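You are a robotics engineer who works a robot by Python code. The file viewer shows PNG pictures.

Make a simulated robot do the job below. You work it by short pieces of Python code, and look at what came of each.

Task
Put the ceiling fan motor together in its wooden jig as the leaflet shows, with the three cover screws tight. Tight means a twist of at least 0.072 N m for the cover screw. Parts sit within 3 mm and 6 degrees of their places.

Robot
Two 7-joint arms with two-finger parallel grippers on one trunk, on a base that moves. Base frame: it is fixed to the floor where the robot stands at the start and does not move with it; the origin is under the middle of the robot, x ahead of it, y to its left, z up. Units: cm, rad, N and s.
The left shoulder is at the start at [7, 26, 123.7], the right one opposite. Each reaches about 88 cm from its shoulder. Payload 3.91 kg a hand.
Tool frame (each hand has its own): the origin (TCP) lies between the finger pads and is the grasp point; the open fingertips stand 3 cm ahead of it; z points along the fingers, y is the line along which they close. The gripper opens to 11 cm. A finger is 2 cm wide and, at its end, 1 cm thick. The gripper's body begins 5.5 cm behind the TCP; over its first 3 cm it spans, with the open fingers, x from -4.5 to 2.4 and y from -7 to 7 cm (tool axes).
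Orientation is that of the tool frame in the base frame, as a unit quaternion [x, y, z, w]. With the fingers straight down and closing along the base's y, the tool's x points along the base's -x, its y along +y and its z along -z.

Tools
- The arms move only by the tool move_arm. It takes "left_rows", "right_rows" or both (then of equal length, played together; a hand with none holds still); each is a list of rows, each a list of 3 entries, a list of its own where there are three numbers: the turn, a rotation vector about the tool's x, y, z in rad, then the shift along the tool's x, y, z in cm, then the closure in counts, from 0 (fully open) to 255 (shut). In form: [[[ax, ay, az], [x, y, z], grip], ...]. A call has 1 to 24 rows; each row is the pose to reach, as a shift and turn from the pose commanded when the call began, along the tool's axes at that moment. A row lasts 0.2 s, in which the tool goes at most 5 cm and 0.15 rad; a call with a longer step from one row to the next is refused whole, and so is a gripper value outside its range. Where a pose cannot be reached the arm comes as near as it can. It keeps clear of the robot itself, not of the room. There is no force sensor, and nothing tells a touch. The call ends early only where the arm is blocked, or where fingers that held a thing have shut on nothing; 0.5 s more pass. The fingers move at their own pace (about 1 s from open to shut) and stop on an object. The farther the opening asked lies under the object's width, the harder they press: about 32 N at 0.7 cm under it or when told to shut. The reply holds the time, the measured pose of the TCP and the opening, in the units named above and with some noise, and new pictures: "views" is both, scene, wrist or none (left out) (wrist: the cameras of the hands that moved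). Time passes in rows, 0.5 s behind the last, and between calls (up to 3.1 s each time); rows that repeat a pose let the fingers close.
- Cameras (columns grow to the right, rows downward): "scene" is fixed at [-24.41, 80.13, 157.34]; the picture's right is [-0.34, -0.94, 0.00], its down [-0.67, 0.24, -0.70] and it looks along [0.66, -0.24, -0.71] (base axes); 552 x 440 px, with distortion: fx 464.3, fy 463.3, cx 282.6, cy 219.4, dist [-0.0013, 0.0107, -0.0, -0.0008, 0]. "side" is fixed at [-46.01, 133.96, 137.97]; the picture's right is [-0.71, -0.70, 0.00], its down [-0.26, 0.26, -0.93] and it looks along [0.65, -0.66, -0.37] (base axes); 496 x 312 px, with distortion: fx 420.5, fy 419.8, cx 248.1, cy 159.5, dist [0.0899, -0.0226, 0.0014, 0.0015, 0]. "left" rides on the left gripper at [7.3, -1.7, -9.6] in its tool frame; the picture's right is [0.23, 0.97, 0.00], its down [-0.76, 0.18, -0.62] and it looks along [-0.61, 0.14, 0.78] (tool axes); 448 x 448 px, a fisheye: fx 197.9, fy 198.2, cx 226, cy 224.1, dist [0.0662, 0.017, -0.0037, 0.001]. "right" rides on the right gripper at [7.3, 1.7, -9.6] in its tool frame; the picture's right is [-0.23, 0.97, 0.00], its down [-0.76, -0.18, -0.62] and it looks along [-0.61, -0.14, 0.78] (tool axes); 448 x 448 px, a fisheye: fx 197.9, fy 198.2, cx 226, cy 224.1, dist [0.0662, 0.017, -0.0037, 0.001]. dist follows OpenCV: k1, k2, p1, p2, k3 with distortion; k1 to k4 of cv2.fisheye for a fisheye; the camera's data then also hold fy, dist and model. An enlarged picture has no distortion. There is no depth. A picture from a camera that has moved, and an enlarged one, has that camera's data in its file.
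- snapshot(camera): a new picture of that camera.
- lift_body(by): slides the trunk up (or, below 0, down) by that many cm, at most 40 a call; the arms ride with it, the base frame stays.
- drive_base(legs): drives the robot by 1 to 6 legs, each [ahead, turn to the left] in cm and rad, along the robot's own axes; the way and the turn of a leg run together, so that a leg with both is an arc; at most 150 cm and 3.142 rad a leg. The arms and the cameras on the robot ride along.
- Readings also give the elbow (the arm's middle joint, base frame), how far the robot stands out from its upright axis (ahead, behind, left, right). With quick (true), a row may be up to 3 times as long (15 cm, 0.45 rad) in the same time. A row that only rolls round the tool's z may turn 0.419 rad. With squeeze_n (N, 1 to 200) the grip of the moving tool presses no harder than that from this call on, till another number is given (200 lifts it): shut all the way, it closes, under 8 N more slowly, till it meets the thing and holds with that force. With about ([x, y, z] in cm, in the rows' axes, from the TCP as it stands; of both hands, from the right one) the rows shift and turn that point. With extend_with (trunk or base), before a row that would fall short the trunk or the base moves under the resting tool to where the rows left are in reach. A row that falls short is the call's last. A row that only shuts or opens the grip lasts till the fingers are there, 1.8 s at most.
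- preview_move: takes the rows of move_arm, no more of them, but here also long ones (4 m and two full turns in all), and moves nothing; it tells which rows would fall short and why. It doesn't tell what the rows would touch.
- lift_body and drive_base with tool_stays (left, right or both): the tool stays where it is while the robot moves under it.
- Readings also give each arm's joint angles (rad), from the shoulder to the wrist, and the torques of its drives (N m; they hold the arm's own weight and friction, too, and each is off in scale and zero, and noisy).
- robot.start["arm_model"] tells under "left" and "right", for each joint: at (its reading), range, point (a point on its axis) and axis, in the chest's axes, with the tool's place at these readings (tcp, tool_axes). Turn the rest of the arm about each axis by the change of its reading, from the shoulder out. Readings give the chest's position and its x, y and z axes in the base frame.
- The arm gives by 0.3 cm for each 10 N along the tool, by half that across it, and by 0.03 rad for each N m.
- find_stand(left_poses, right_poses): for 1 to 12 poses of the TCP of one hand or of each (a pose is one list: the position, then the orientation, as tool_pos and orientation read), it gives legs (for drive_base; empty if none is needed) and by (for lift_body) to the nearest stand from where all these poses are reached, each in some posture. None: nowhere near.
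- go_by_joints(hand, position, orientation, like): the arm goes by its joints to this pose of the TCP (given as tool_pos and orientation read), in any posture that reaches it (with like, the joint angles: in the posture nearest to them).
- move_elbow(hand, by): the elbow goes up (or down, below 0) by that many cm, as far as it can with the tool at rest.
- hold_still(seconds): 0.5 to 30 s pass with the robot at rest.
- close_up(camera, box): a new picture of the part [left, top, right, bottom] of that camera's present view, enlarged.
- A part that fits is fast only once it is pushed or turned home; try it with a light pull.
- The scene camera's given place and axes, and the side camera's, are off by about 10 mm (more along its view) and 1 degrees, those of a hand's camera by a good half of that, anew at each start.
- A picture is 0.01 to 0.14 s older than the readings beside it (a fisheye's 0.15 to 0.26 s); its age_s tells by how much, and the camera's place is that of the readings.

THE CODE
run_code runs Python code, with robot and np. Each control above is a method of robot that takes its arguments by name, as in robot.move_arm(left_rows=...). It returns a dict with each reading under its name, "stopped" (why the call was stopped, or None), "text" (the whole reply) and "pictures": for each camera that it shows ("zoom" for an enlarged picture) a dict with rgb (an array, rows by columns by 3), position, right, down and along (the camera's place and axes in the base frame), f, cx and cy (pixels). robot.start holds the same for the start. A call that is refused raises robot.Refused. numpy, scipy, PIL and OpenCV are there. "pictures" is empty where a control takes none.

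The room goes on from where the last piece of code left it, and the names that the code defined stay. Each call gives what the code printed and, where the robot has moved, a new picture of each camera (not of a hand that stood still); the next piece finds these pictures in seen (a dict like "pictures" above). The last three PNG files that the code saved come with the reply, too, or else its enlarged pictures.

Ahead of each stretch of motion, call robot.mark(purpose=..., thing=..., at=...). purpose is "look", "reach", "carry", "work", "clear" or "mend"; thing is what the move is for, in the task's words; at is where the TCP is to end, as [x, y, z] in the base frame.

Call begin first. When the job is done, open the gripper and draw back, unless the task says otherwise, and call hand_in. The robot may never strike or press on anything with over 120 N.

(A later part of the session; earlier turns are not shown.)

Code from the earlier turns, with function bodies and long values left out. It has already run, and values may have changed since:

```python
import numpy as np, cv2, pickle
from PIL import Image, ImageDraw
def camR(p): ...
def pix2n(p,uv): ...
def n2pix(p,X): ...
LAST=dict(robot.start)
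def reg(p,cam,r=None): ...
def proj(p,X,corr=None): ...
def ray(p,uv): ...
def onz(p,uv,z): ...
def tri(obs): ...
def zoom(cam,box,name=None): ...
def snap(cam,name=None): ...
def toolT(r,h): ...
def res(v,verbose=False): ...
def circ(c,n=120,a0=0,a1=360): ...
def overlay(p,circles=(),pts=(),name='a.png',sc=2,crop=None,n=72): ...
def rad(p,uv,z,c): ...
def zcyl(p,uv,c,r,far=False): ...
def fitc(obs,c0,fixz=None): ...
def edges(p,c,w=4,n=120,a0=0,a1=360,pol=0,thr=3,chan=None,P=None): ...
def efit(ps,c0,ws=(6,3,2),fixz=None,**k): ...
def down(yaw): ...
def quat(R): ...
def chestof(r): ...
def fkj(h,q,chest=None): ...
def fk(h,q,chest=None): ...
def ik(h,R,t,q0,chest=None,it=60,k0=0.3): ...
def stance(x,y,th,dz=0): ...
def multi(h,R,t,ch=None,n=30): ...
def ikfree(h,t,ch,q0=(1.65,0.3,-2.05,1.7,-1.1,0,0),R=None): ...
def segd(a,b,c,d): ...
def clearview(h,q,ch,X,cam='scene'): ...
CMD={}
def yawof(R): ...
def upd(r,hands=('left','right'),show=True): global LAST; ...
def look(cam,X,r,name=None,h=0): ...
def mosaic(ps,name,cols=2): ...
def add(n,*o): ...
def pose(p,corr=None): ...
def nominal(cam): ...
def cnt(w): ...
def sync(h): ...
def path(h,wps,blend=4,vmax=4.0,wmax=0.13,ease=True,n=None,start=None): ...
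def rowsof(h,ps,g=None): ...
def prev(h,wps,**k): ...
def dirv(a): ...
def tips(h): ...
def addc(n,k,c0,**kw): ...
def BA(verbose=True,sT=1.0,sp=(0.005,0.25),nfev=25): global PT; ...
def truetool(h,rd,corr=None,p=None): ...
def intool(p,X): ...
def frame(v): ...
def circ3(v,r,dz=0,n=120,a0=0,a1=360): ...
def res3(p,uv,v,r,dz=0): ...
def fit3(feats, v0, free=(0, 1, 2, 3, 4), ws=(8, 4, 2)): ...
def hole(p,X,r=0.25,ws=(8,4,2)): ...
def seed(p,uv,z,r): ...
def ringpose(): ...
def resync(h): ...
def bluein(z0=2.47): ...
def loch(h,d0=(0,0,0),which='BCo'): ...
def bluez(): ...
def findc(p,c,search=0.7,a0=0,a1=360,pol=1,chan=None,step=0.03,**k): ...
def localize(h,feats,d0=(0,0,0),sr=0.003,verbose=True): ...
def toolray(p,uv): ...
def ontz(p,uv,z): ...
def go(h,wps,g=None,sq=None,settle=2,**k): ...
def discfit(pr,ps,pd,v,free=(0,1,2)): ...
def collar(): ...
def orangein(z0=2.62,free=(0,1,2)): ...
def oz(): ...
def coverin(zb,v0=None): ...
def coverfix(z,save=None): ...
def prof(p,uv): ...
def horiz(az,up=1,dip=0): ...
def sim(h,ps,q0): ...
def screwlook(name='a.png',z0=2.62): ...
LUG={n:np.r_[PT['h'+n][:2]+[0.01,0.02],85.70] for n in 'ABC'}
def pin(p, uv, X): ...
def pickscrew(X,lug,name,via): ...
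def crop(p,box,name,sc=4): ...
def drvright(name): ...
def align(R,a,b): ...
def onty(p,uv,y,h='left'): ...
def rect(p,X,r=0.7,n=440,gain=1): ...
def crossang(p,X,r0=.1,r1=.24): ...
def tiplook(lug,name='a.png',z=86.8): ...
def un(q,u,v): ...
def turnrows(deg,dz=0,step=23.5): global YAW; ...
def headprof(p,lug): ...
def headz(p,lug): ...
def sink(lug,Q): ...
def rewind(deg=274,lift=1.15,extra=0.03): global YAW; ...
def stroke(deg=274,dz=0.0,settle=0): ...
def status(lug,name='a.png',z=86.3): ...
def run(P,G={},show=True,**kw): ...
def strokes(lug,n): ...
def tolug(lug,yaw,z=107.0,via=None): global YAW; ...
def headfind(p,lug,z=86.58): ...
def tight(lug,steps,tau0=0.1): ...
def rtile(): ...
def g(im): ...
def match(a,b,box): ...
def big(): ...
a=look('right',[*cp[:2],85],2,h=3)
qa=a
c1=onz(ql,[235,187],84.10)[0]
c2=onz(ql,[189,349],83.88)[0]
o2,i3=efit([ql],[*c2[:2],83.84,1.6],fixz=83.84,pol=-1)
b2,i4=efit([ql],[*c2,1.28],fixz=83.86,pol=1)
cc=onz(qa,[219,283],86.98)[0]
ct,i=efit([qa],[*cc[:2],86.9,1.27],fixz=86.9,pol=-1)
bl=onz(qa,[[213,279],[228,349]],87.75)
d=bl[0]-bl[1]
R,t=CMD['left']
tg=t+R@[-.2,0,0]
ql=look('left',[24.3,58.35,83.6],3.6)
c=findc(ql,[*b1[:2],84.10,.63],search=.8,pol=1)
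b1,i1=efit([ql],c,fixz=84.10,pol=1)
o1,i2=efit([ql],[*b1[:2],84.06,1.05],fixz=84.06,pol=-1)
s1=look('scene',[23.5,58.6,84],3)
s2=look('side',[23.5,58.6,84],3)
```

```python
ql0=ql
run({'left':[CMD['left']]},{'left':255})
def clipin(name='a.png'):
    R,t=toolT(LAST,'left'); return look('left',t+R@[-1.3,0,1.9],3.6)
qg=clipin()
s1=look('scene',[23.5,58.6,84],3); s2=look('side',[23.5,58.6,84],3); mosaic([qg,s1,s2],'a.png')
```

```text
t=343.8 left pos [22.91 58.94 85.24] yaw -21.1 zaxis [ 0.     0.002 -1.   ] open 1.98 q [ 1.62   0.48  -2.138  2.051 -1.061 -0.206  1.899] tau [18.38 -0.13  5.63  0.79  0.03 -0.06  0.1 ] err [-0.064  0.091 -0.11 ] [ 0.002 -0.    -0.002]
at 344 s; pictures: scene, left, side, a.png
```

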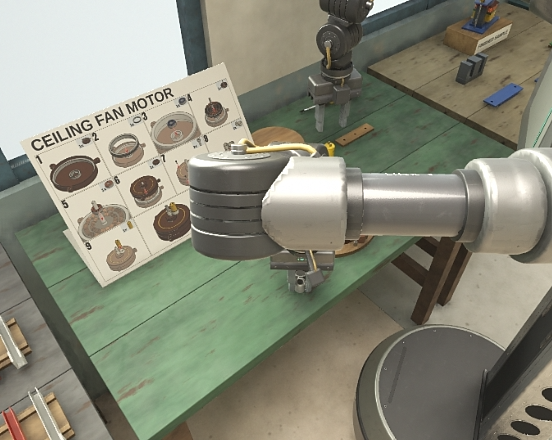

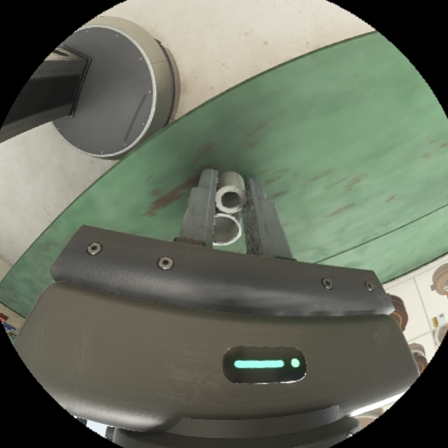

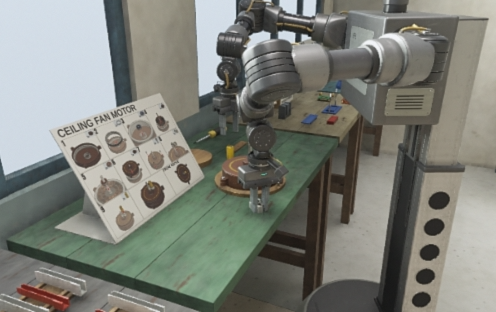

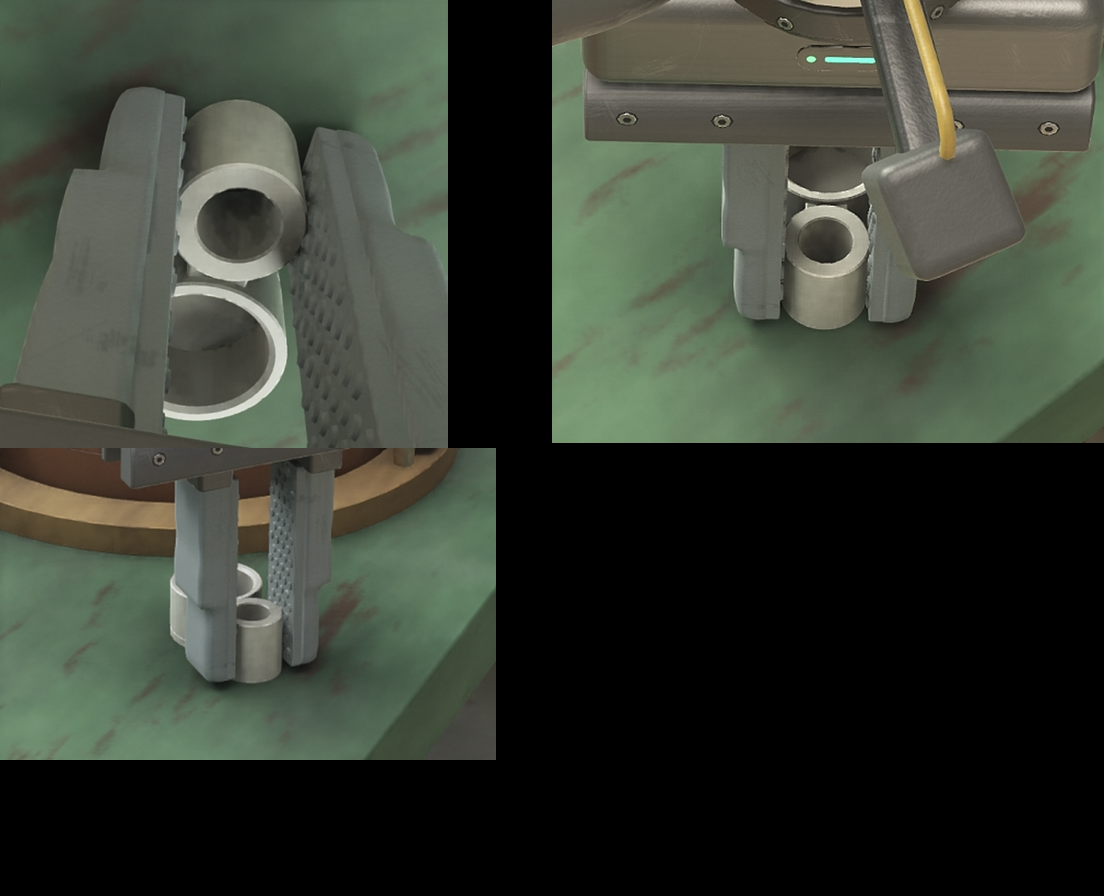

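```python
R,t=CMD['left']; hv=np.array([38.38,46.78,100.9])
wl=[(down(-28),[23.8,58.2,95]),(down(-52),[31,52.6,102]),(down(-69.3),hv)]
robot.mark(purpose='carry',thing='white capacitor clip, to the shaft',at=list(hv))
go('left',wl,settle=2)
def cliplook(z=96.5,r=3):
    X=[38.4,46.74,z]; Q={c:look(c,X,r) for c in('scene','side')}; Q['left']=clipin()
    mosaic([Q['left'],Q['scene'],Q['side']],'a.png'); return Q
Q=cliplook()
```

```text
t=346.5 left pos [ 38.48  46.71 100.98] yaw -69.2 zaxis [-0.002  0.001 -1.   ] open 1.97 q [ 1.943  0.009 -1.929  1.868 -1.129  0.258  1.401] tau [18.99  2.51  6.47 -1.85  0.07 -0.1   0.16] err [ 0.1  -0.07  0.08] [0.001 0.002 0.001]
at 346 s; pictures: scene, left, side, a.png
```

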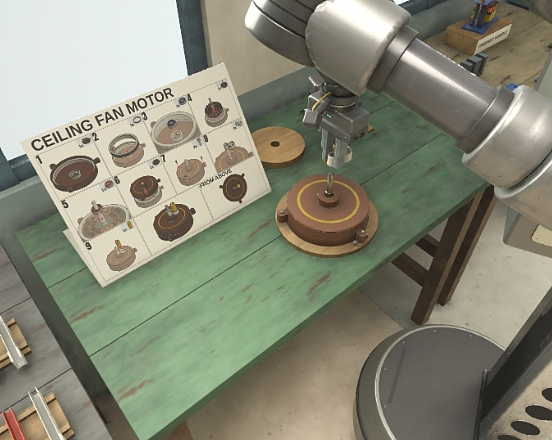

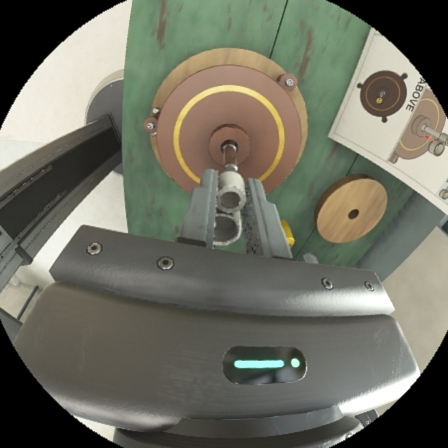

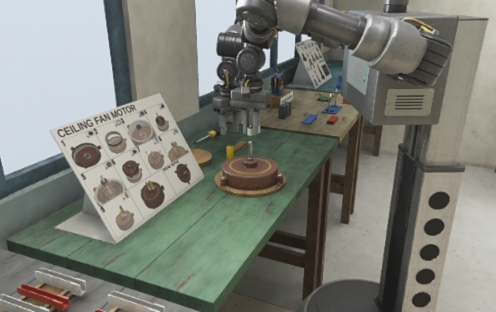

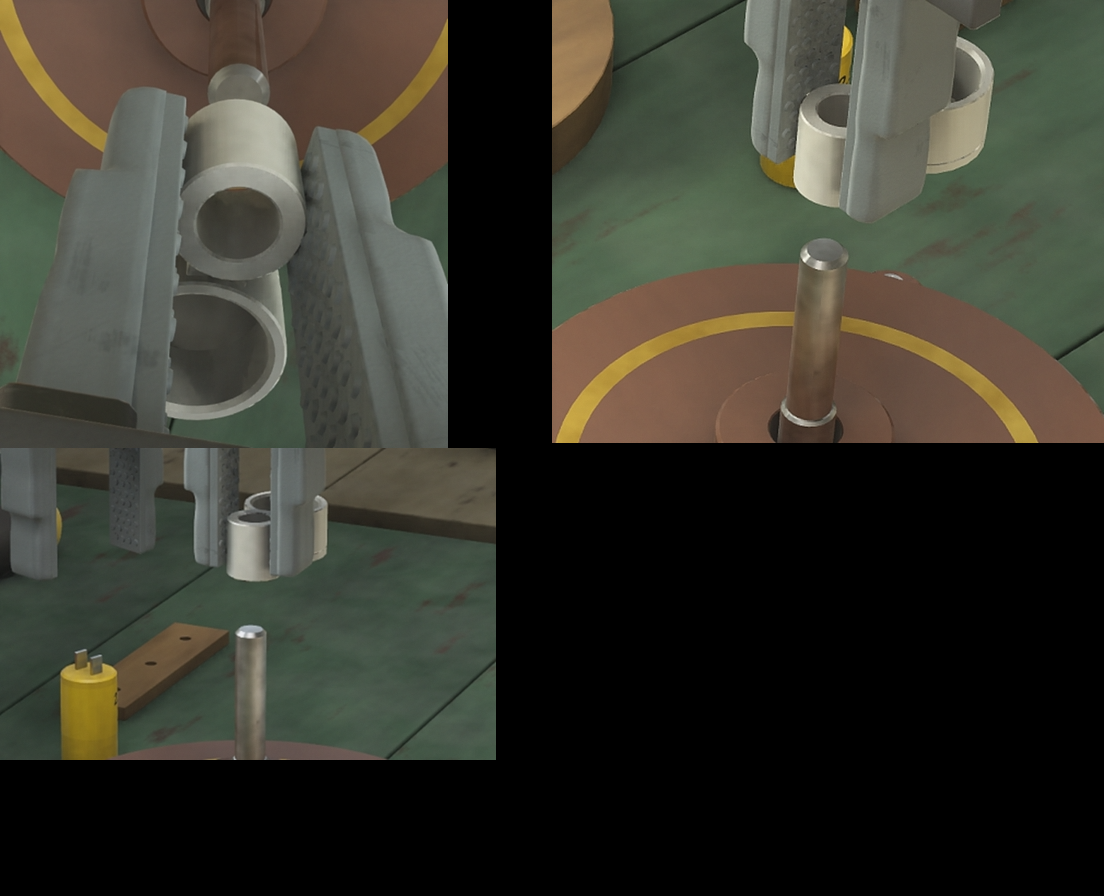

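```python
S=[Q['scene'],Q['side']]
sh,e=tri([(Q['scene'],[824-552,250.5]),(Q['side'],[251,630-448])]); print('shaft',sh,e)
rg,e=tri([(Q['scene'],[841-552,109]),(Q['side'],[255,517-448])]); print('ring',rg,e)
qs=look('left',[38.4,46.74,96.5],1.6,h=1.5)
Q2={c:look(c,[38.4,46.74,97.3],1) for c in('scene','side')}
W=Image.new('RGB',(1500,900))
W.paste(Image.fromarray(qs['rgb']).resize((700,700),Image.BICUBIC),(0,0))
for i,c in enumerate(Q2):
    u,v=np.round(proj(Q2[c],[38.4,46.74,97.3])[0]).astype(int); print(c,u-66,v-150)
    W.paste(Image.fromarray(Q2[c]['rgb']).crop((u-66,v-150,u+67,v+150)).resize((399,900),Image.BICUBIC),(700+400*i,0))
W.save('a.png')
zoom('left',[350,58,422,130],'b.png')
```

```text
shaft [38.446 46.692 95.414] [0.021716822254995657, 0.021716822254987337]
ring [38.311 46.697 99.999] [0.04129003688946604, 0.04129003688947297]
scene 212 69
side 185 2
at 346 s; pictures: a.png, b.png
```

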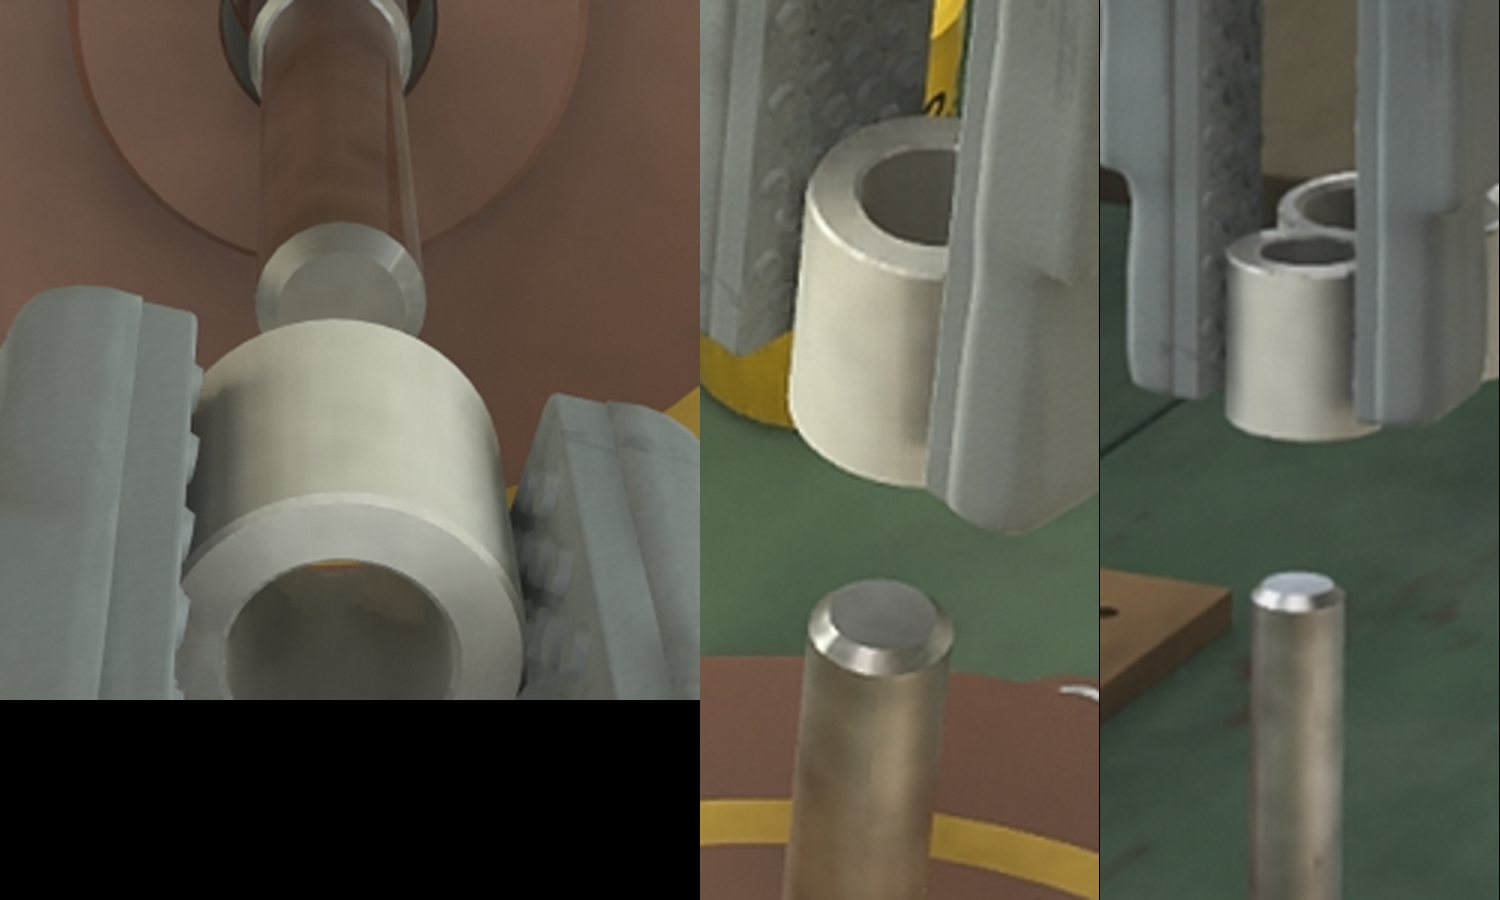

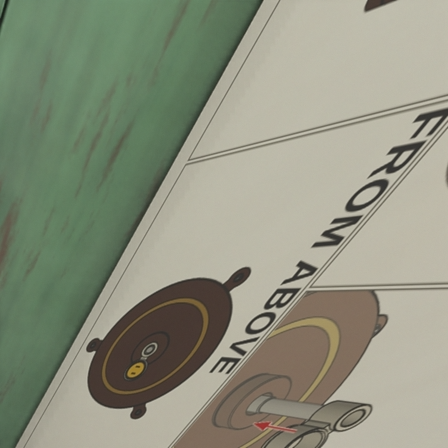

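```python
s,d=Q2['scene'],Q2['side']
sh,e=tri([(s,[273.3,273]),(d,[250.7,196])]); print('shaft',sh,e)
pin(qs,np.array([341,301])*448/700,sh)
Rt,tt=truetool('left',qs['read'],p=qs); print(tt,Rt[:,2],yawof(Rt))
qq=Q['left']
c0=tt+Rt@[-.05,0,1.3]
fe=[(qq,1.05,0,dict(a0=215,a1=350,pol=-1)),(qq,.62,0.03,dict(pol=1,a0=60,a1=160)),(s,1.05,0,dict(a0=0,a1=60,pol=-1)),(s,.62,0.03,dict(a0=80,a1=165,pol=1)),
    (s,1.05,-2.12,dict(a0=70,a1=150,pol=-1)),(d,1.05,-2.12,dict(a0=55,a1=190,pol=-1)),(qs,1.05,-2.12,dict(a0=60,a1=160,pol=-1))]
for free in [(0,1,2),(0,1,2,3,4)]:
    v,q=fit3(fe,[*c0,0,0],free=free,ws=(12,8,4,2)); print(c0,v,q,intool(qq,v[:3]))
overlay(qq,[np.r_[v[:3],1.05],np.r_[v[:2],v[2]-2.12,1.05],np.r_[sh,.44]],name='a.png')
overlay(s,[np.r_[v[:3],1.05],np.r_[v[:2],v[2]-2.12,1.05],np.r_[sh,.44],np.r_[sh[:2],92,.6]],name='b.png')
```

```text
shaft [38.458 46.671 95.468] [0.0015172955736383407, 0.0015172955736222262]
[ 38.483  46.516 101.05 ] [-0.002  0.002 -1.   ] -69.0419882534088
[38.499 46.472 99.75 ] [38.511 46.503 99.823  0.     0.   ] [(31, 1.32), (100, 0.33), (95, 0.39), (100, 0.24), (46, 0.98)] [-0.025  0.022  1.227]
[38.499 46.472 99.75 ] [38.496 46.505 99.835  0.005  0.018] [(44, 1.2), (100, 0.28), (94, 0.79), (100, 0.24), (100, 0.11)] [-0.018  0.009  1.215]
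at 346 s; pictures: a.png, b.png
```

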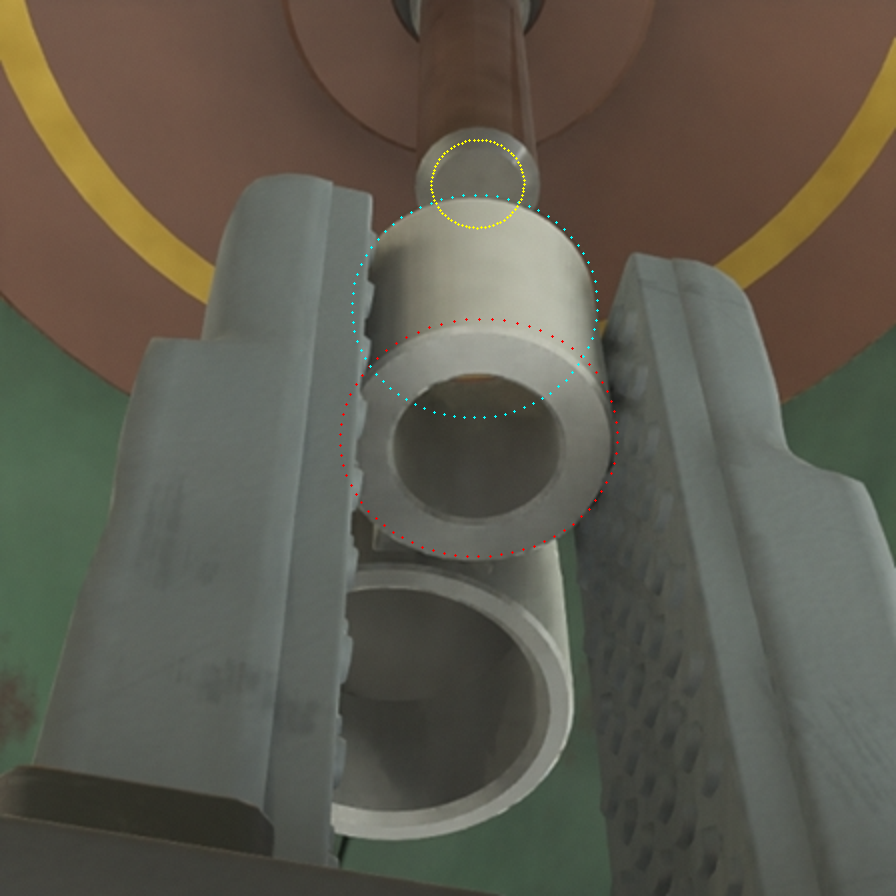

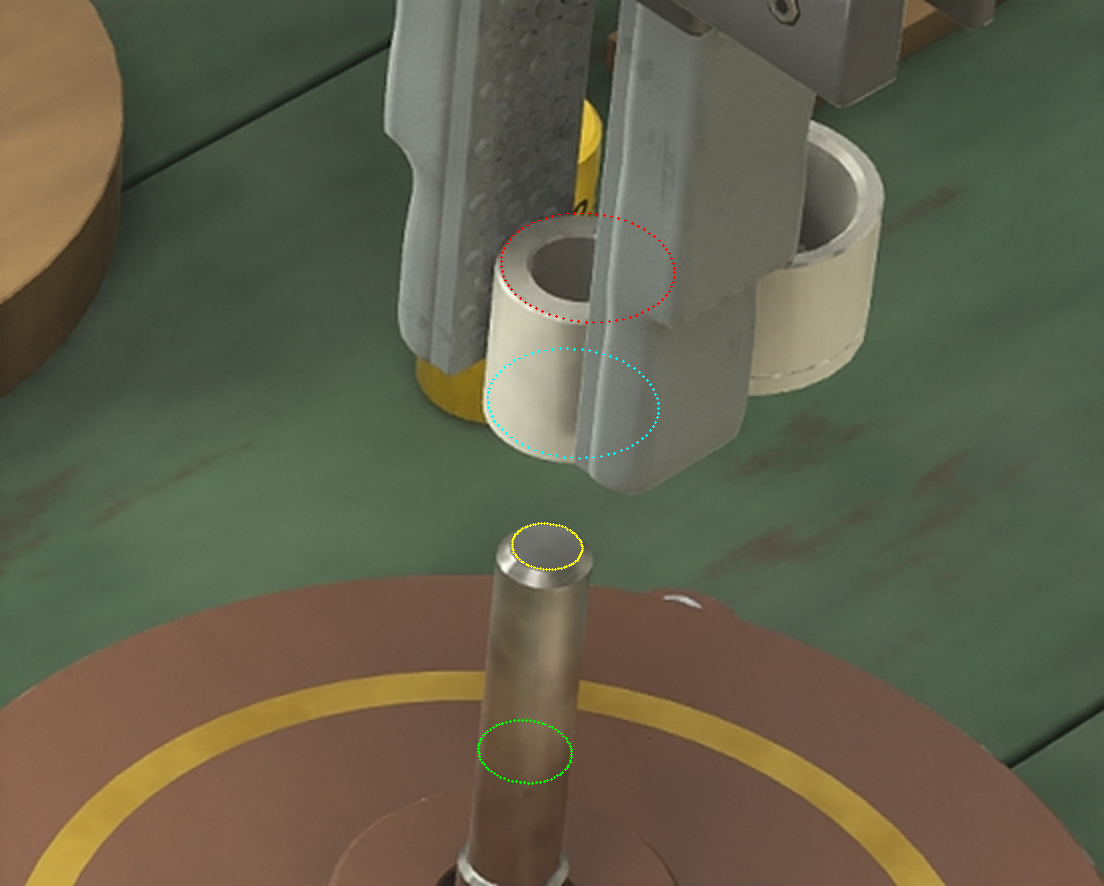

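```python
R,t=CMD['left']; dv=np.array([-.04,.10,-1.85])
run({'left':[(R,t+dv*np.array([1,1,s])) for s in (.5,.9,1,1)]})
def clip3(zc,name='a.png'):
    R,t=toolT(LAST,'left'); Q={'left':look('left',t+R@[0,0,2.8],1.6,h=1.8)}
    Q.update({c:look(c,[38.4,46.74,zc],1) for c in('scene','side')})
    W=Image.new('RGB',(1500,700)); W.paste(Image.fromarray(Q['left']['rgb']).resize((700,700),Image.BICUBIC),(0,0))
    for i,c in enumerate(('scene','side')):
        u,v=np.round(proj(Q[c],[38.4,46.74,zc])[0]).astype(int); print(c,u-66,v-116)
        W.paste(Image.fromarray(Q[c]['rgb']).crop((u-66,v-116,u+67,v+117)).resize((399,699),Image.BICUBIC),(700+400*i,0))
    W.save(name); return Q
Q=clip3(96.3)
s,d=Q['scene'],Q['side']
fe=[(s,1.05,0,dict(a0=0,a1=60,pol=-1)),(s,.62,0.03,dict(a0=80,a1=165,pol=1)),(s,1.05,-2.12,dict(a0=70,a1=150,pol=-1)),(d,1.05,-2.12,dict(a0=55,a1=190,pol=-1))]
v,q=fit3(fe,[38.46,46.67,97.95,0,0],free=(0,1,2),ws=(8,4,2)); print(v,q)
overlay(s,[np.r_[sh[:2],v[2],1.05],np.r_[sh[:2],v[2]-2.12,1.05],np.r_[sh,.44]],name='b.png',sc=4,crop=(200,120,360,300))
overlay(d,[np.r_[sh[:2],v[2],1.05],np.r_[sh[:2],v[2]-2.12,1.05],np.r_[sh,.44]],name='c.png',sc=5,crop=(190,90,320,220))
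```

```text
t=347.3 left pos [38.39 46.88 99.17] yaw -69.2 zaxis [-0.002  0.001 -1.   ] open 1.97 q [ 1.904  0.003 -1.95   1.859 -1.119  0.218  1.393] tau [18.95  2.32  6.25 -2.1   0.07 -0.12  0.09] err [0.05 0.   0.12] [0.001 0.002 0.001]
scene 208 102
side 185 36
[38.33  46.822 98.023  0.     0.   ] [(100, 0.73), (100, 0.37), (100, 0.14), (100, 0.08)]
at 347 s; pictures: scene, left, side, a.png, b.png, c.png
```

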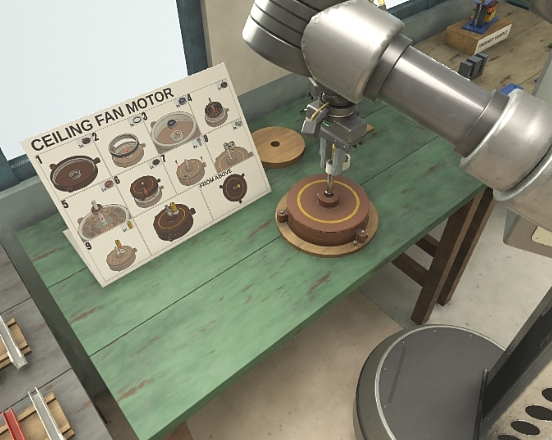

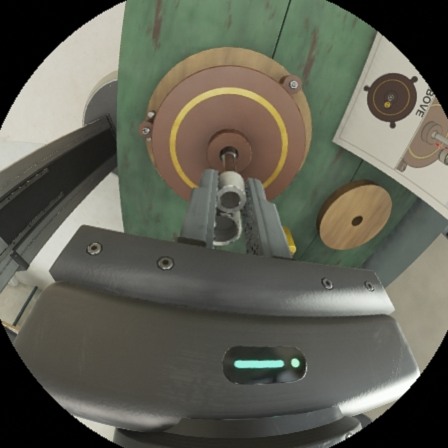

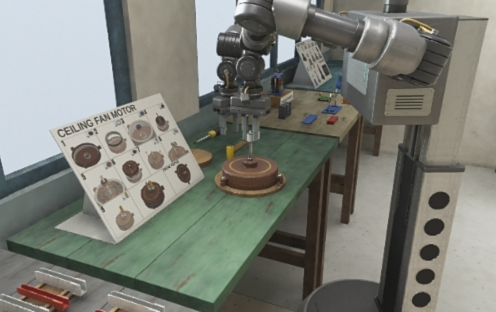

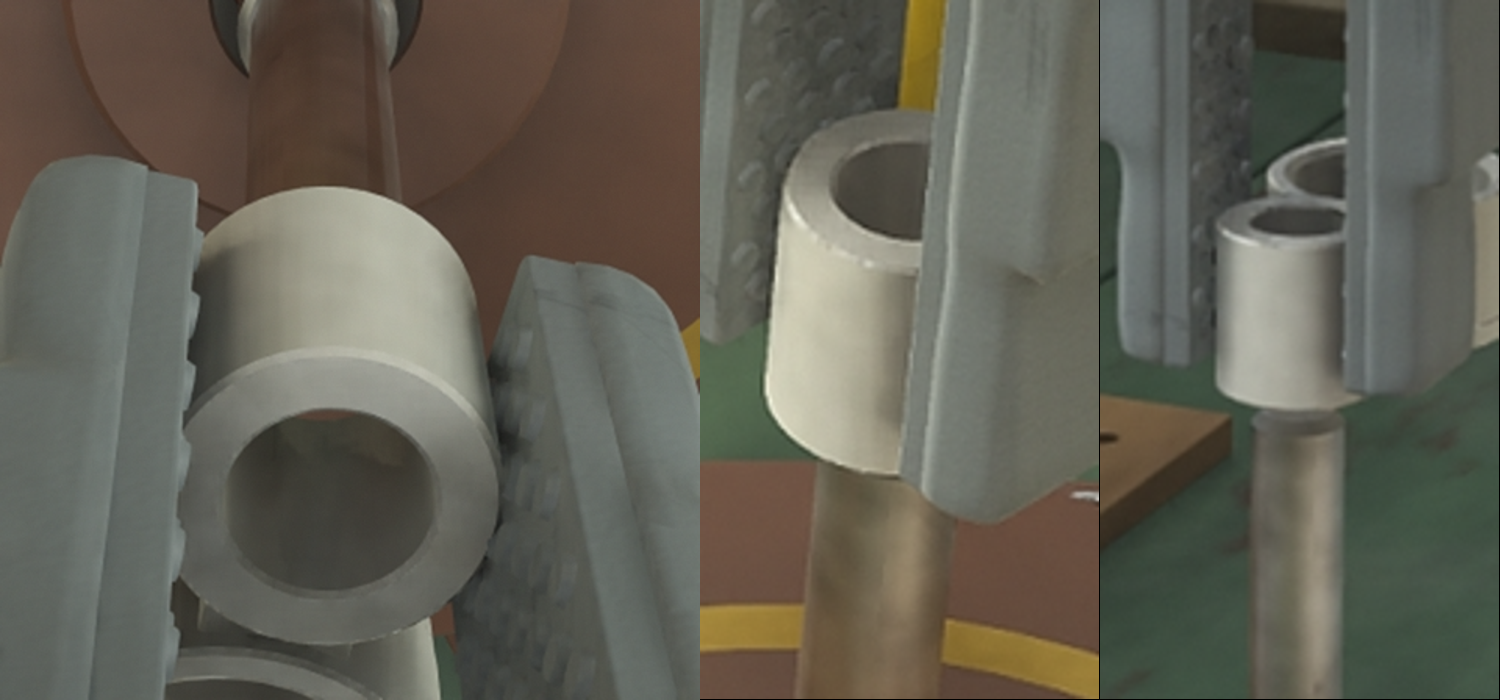

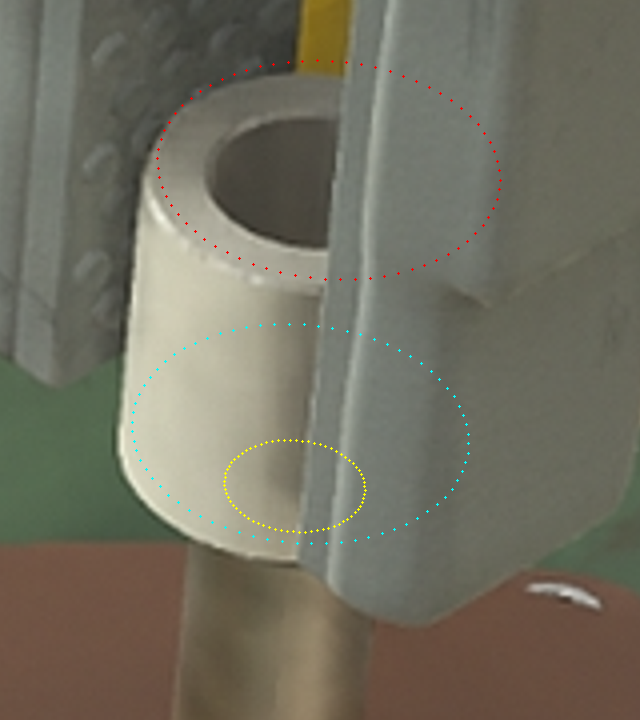

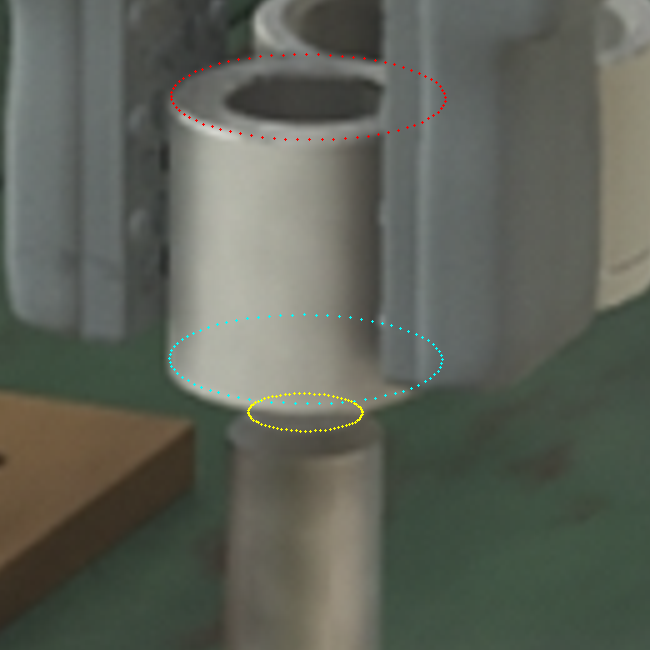

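```python
R,t=CMD['left']; dv=np.array([.04,-.08,-1.3])
run({'left':[(R,t+dv*np.array([1,1,s])) for s in (.15,.4,.7,1)]})
Q=clip3(95.5)
```

```text
t=348.6 left pos [38.26 46.75 97.79] yaw -69.2 zaxis [-0.002  0.001 -1.   ] open 1.97 q [ 1.876 -0.003 -1.963  1.85  -1.114  0.19   1.391] tau [19.96  1.35  6.14 -1.82 -0.22  0.14  0.06] err [-0.12 -0.05  0.04] [0.001 0.002 0.001]
scene 206 102
side 185 40
at 349 s; pictures: scene, left, side, a.png
```

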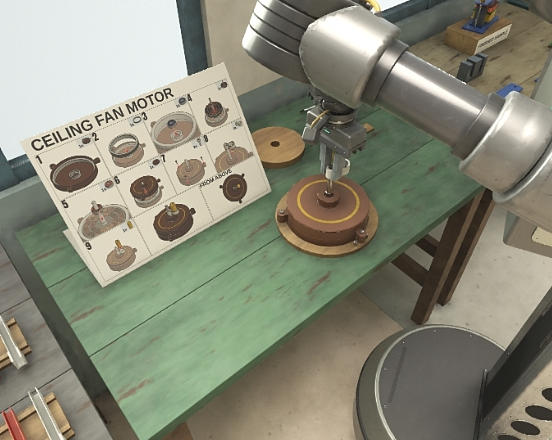

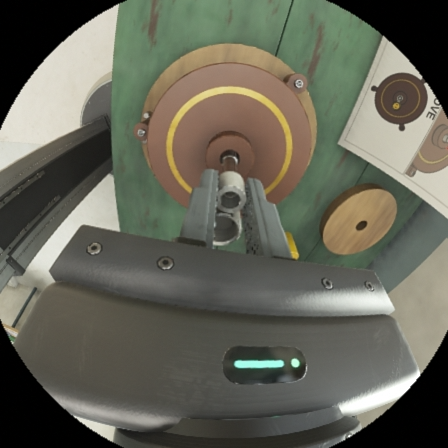

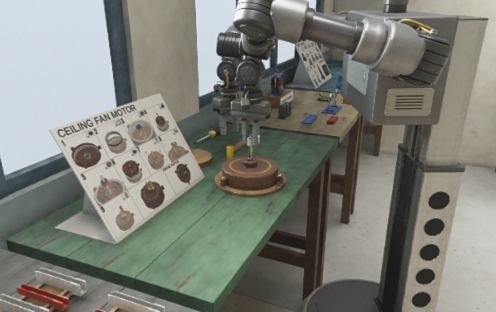

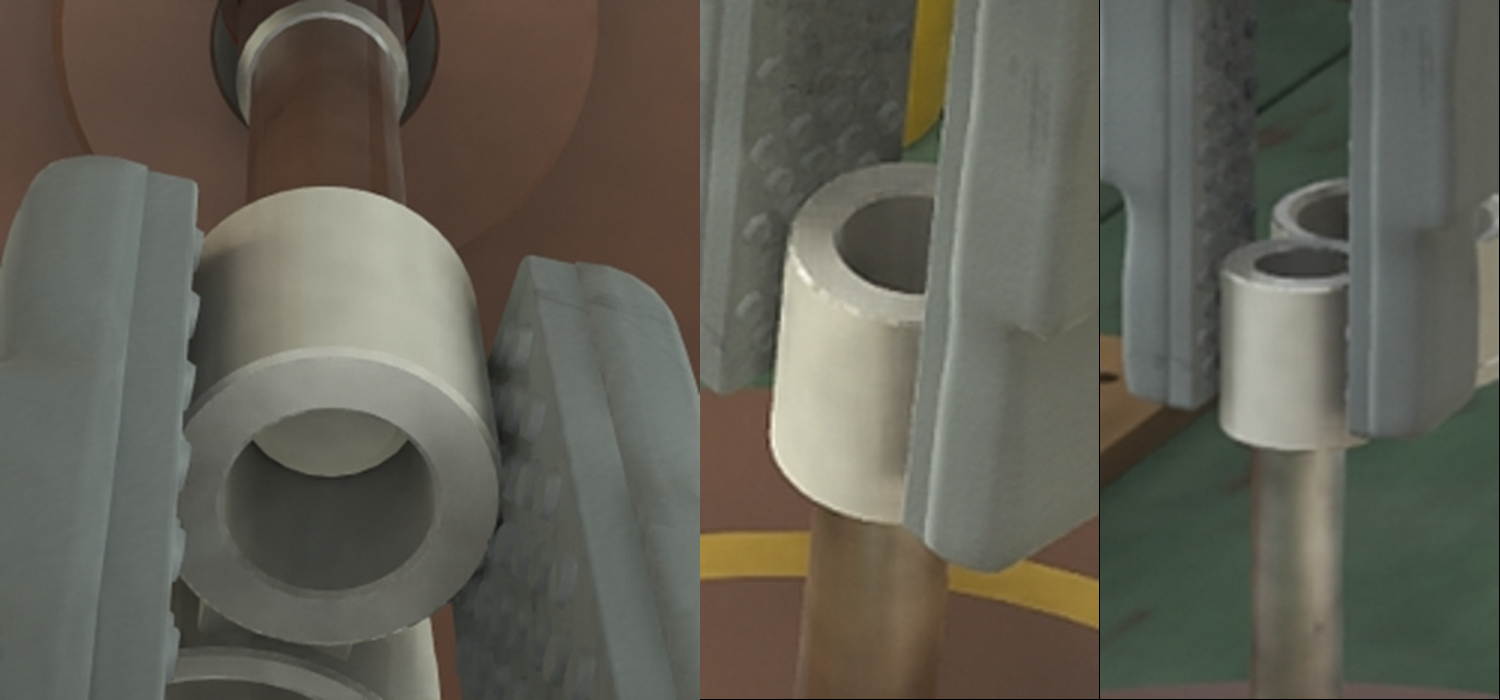

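```python
R,t=CMD['left']; dv=np.array([0,0,-3.7])
robot.mark(purpose='carry',thing='white capacitor clip, down the shaft',at=list(t+[0,0,-4.5]))
run({'left':[(R,t+dv*s) for s in (.15,.4,.65,.88,1)]})
Q=clip3(91)
qq=clipin(); Rt,tt=truetool('left',qq['read'],p=qq)
r0,i=efit([qq],[*(tt+Rt@[-.05,0,1.26]),.63],fixz=(tt+Rt@[-.05,0,1.26])[2],pol=1)
c0=tt+Rt@[-2.98,0,1.5]; c1,i2=efit([qq],[*c0,1.6],fixz=c0[2],pol=-1,a0=-100,a1=30,ws=(8,4,2))
d=c1-r0; print(r0,i,c1,i2,np.degrees(np.arctan2(d[1],d[0])),np.hypot(*d[:2]))
la=look('left',np.r_[LUG['A'][:2],86.1],1); lb=look('left',np.r_[LUG['B'][:2],86.1],1); mosaic([qq,la,lb],'b.png')
```

```text
t=350.0 left pos [38.5  46.79 94.  ] yaw -69.2 zaxis [-0.002  0.001 -1.   ] open 1.97 q [ 1.808 -0.023 -2.021  1.82  -1.075  0.124  1.374] tau [19.28  0.89  6.04 -1.34 -0.03 -0.05  0.1 ] err [ 0.12 -0.01 -0.05] [0.001 0.002 0.001]
scene 208 106
side 183 37
[38.495 46.499 92.795  0.667] [(63, 0.005)] [39.475 43.744 92.546  1.635] [(97, 0.002)] -70.40980411502083 2.924134622816718
at 350 s; pictures: scene, left, side, a.png, b.png
```

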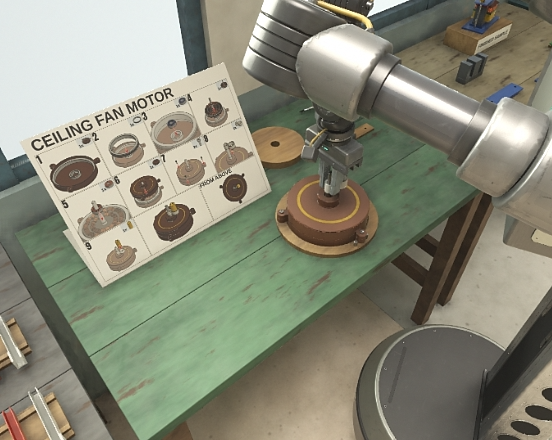

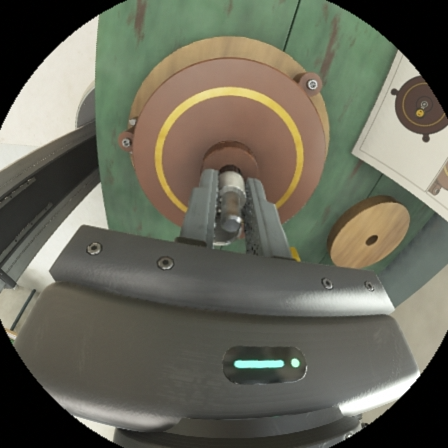

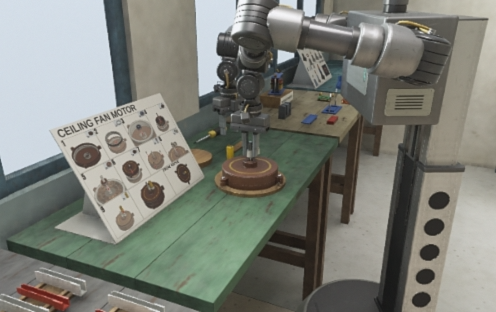

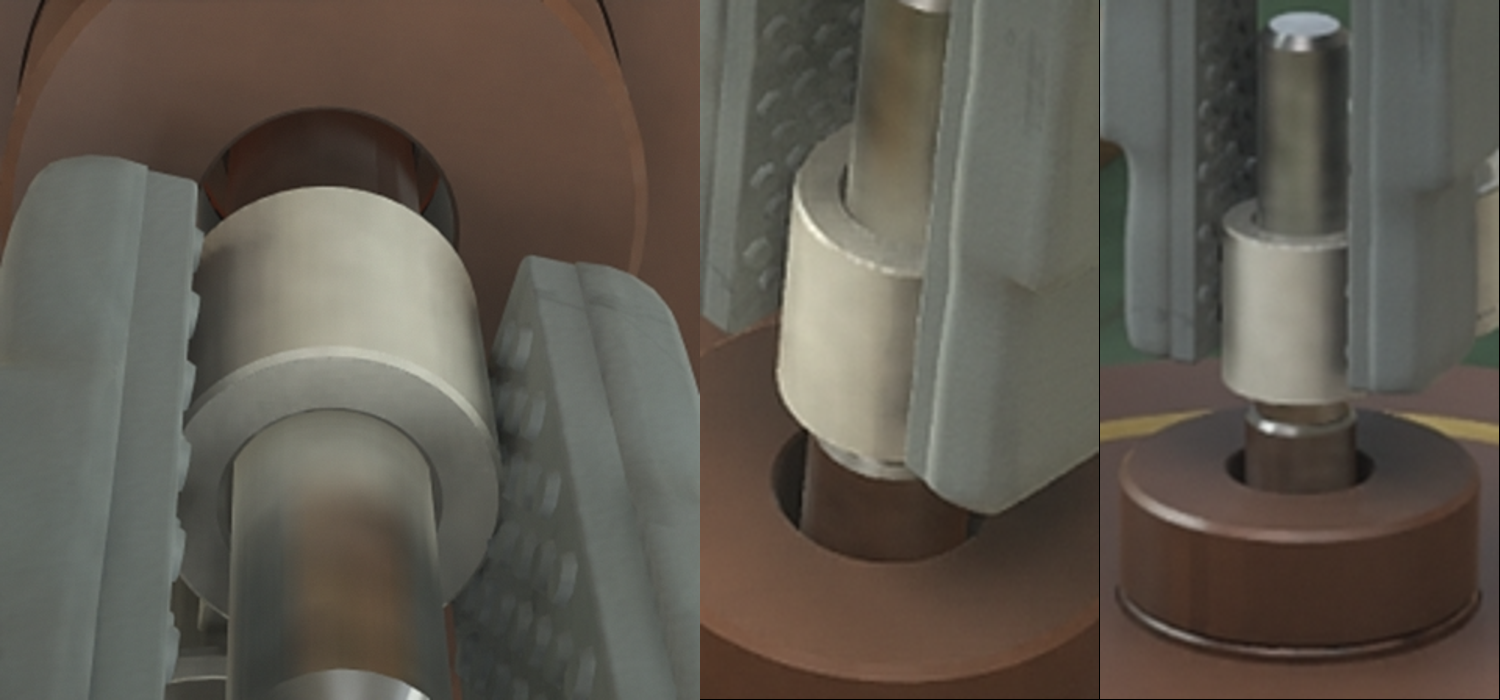

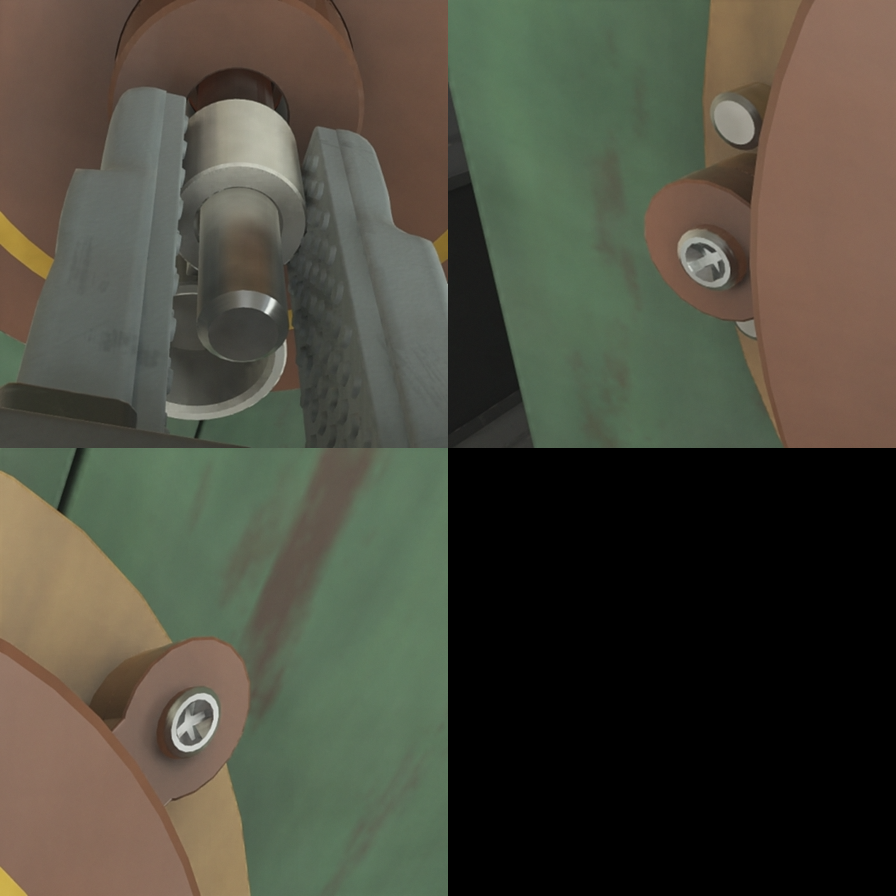

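```python
R,t=CMD['left']; t0=t.copy()
robot.mark(purpose='work',thing='white capacitor clip, pressed home',at=list(t+[0,0,-.6]))
run({'left':[(R,t-[0,0,d]) for d in (.35,.65,.9,1.1)]})
Q=clip3(91)
def ringfit(Q,z):
    s,d=Q['scene'],Q['side']
    fe=[(s,1.05,0,dict(a0=20,a1=60,pol=-1)),(s,1.05,-2.12,dict(a0=70,a1=150,pol=-1)),(d,1.05,-2.12,dict(a0=55,a1=190,pol=-1))]
    v,q=fit3(fe,[38.42,46.72,z,0,0],free=(2,),ws=(8,4,2)); print(v,q); return v
v=ringfit(Q,92.3)
```

```text
t=351.0 left pos [38.49 46.74 93.34] yaw -69.1 zaxis [ 0.002 -0.001 -1.   ] open 1.97 q [ 1.794 -0.023 -2.028  1.813 -1.072  0.112  1.367] tau [15.58  1.74  3.15 -1.13 -0.46 -0.02  0.07] err [ 0.11 -0.06  0.39] [-0.001 -0.002  0.004]
scene 208 106
side 183 37
[38.42  46.72  92.209  0.     0.   ] [(100, 0.19), (100, 0.38), (100, 0.29)]
at 351 s; pictures: scene, left, side, a.png
```

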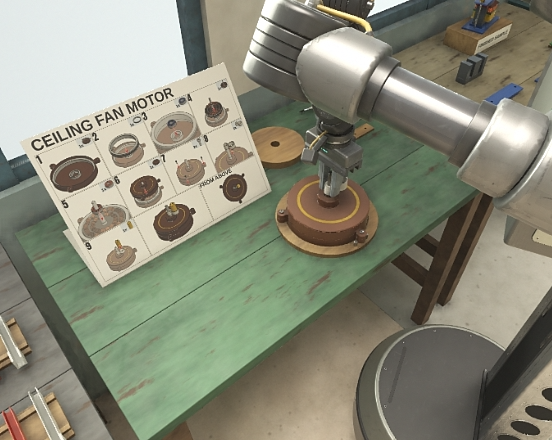

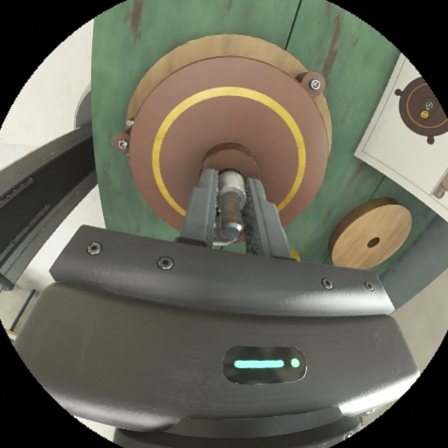

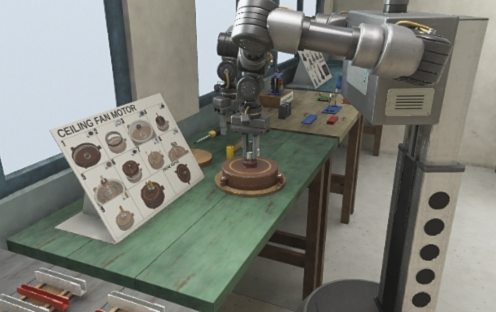

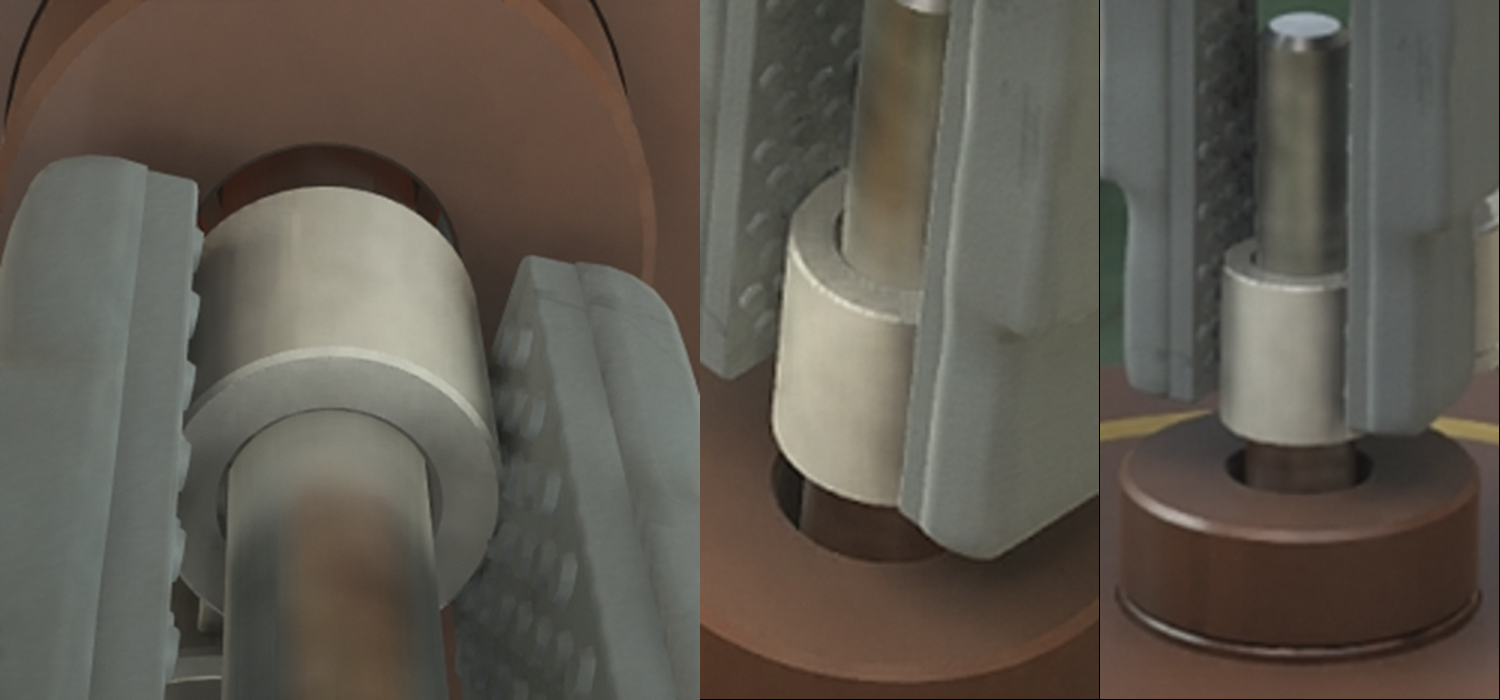

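```python
R,t=CMD['left']; xy=t[:2]
run({'left':[(R,np.r_[xy,z]) for z in (92.7,92.55)]},show=False)
Q=clip3(91,'b.png'); v=ringfit(Q,92.2); print(LAST['left_tool_pos'],LAST['left_joint torques'])
robot.mark(purpose='work',thing='white capacitor clip, light pull',at=[*xy,93.7])
run({'left':[(R,np.r_[xy,z]) for z in (93.2,93.7)]})
Q=clip3(91); v=ringfit(Q,92.3)
```

```text
scene 208 106
side 183 37
[38.42  46.72  92.209  0.     0.   ] [(100, 0.57), (100, 0.15), (100, 0.45)]
[38.5, 46.74, 93.34] [13.07, 0.33, 1.52, -0.99, -0.47, -0.31, 0.07]
t=352.4 left pos [38.52 46.69 93.79] yaw -69.1 zaxis [-0.003  0.002 -1.   ] open 1.97 q [ 1.803 -0.023 -2.019  1.815 -1.08   0.12   1.37 ] tau [20.    1.56  6.33 -1.12 -0.09 -0.06  0.12] err [ 0.14 -0.11  0.09] [0.002 0.003 0.004]
scene 208 106
side 183 37
[38.42  46.72  92.574  0.     0.   ] [(68, 1.58), (100, 0.39), (95, 0.14)]
at 352 s; pictures: scene, left, side, b.png, a.png
```

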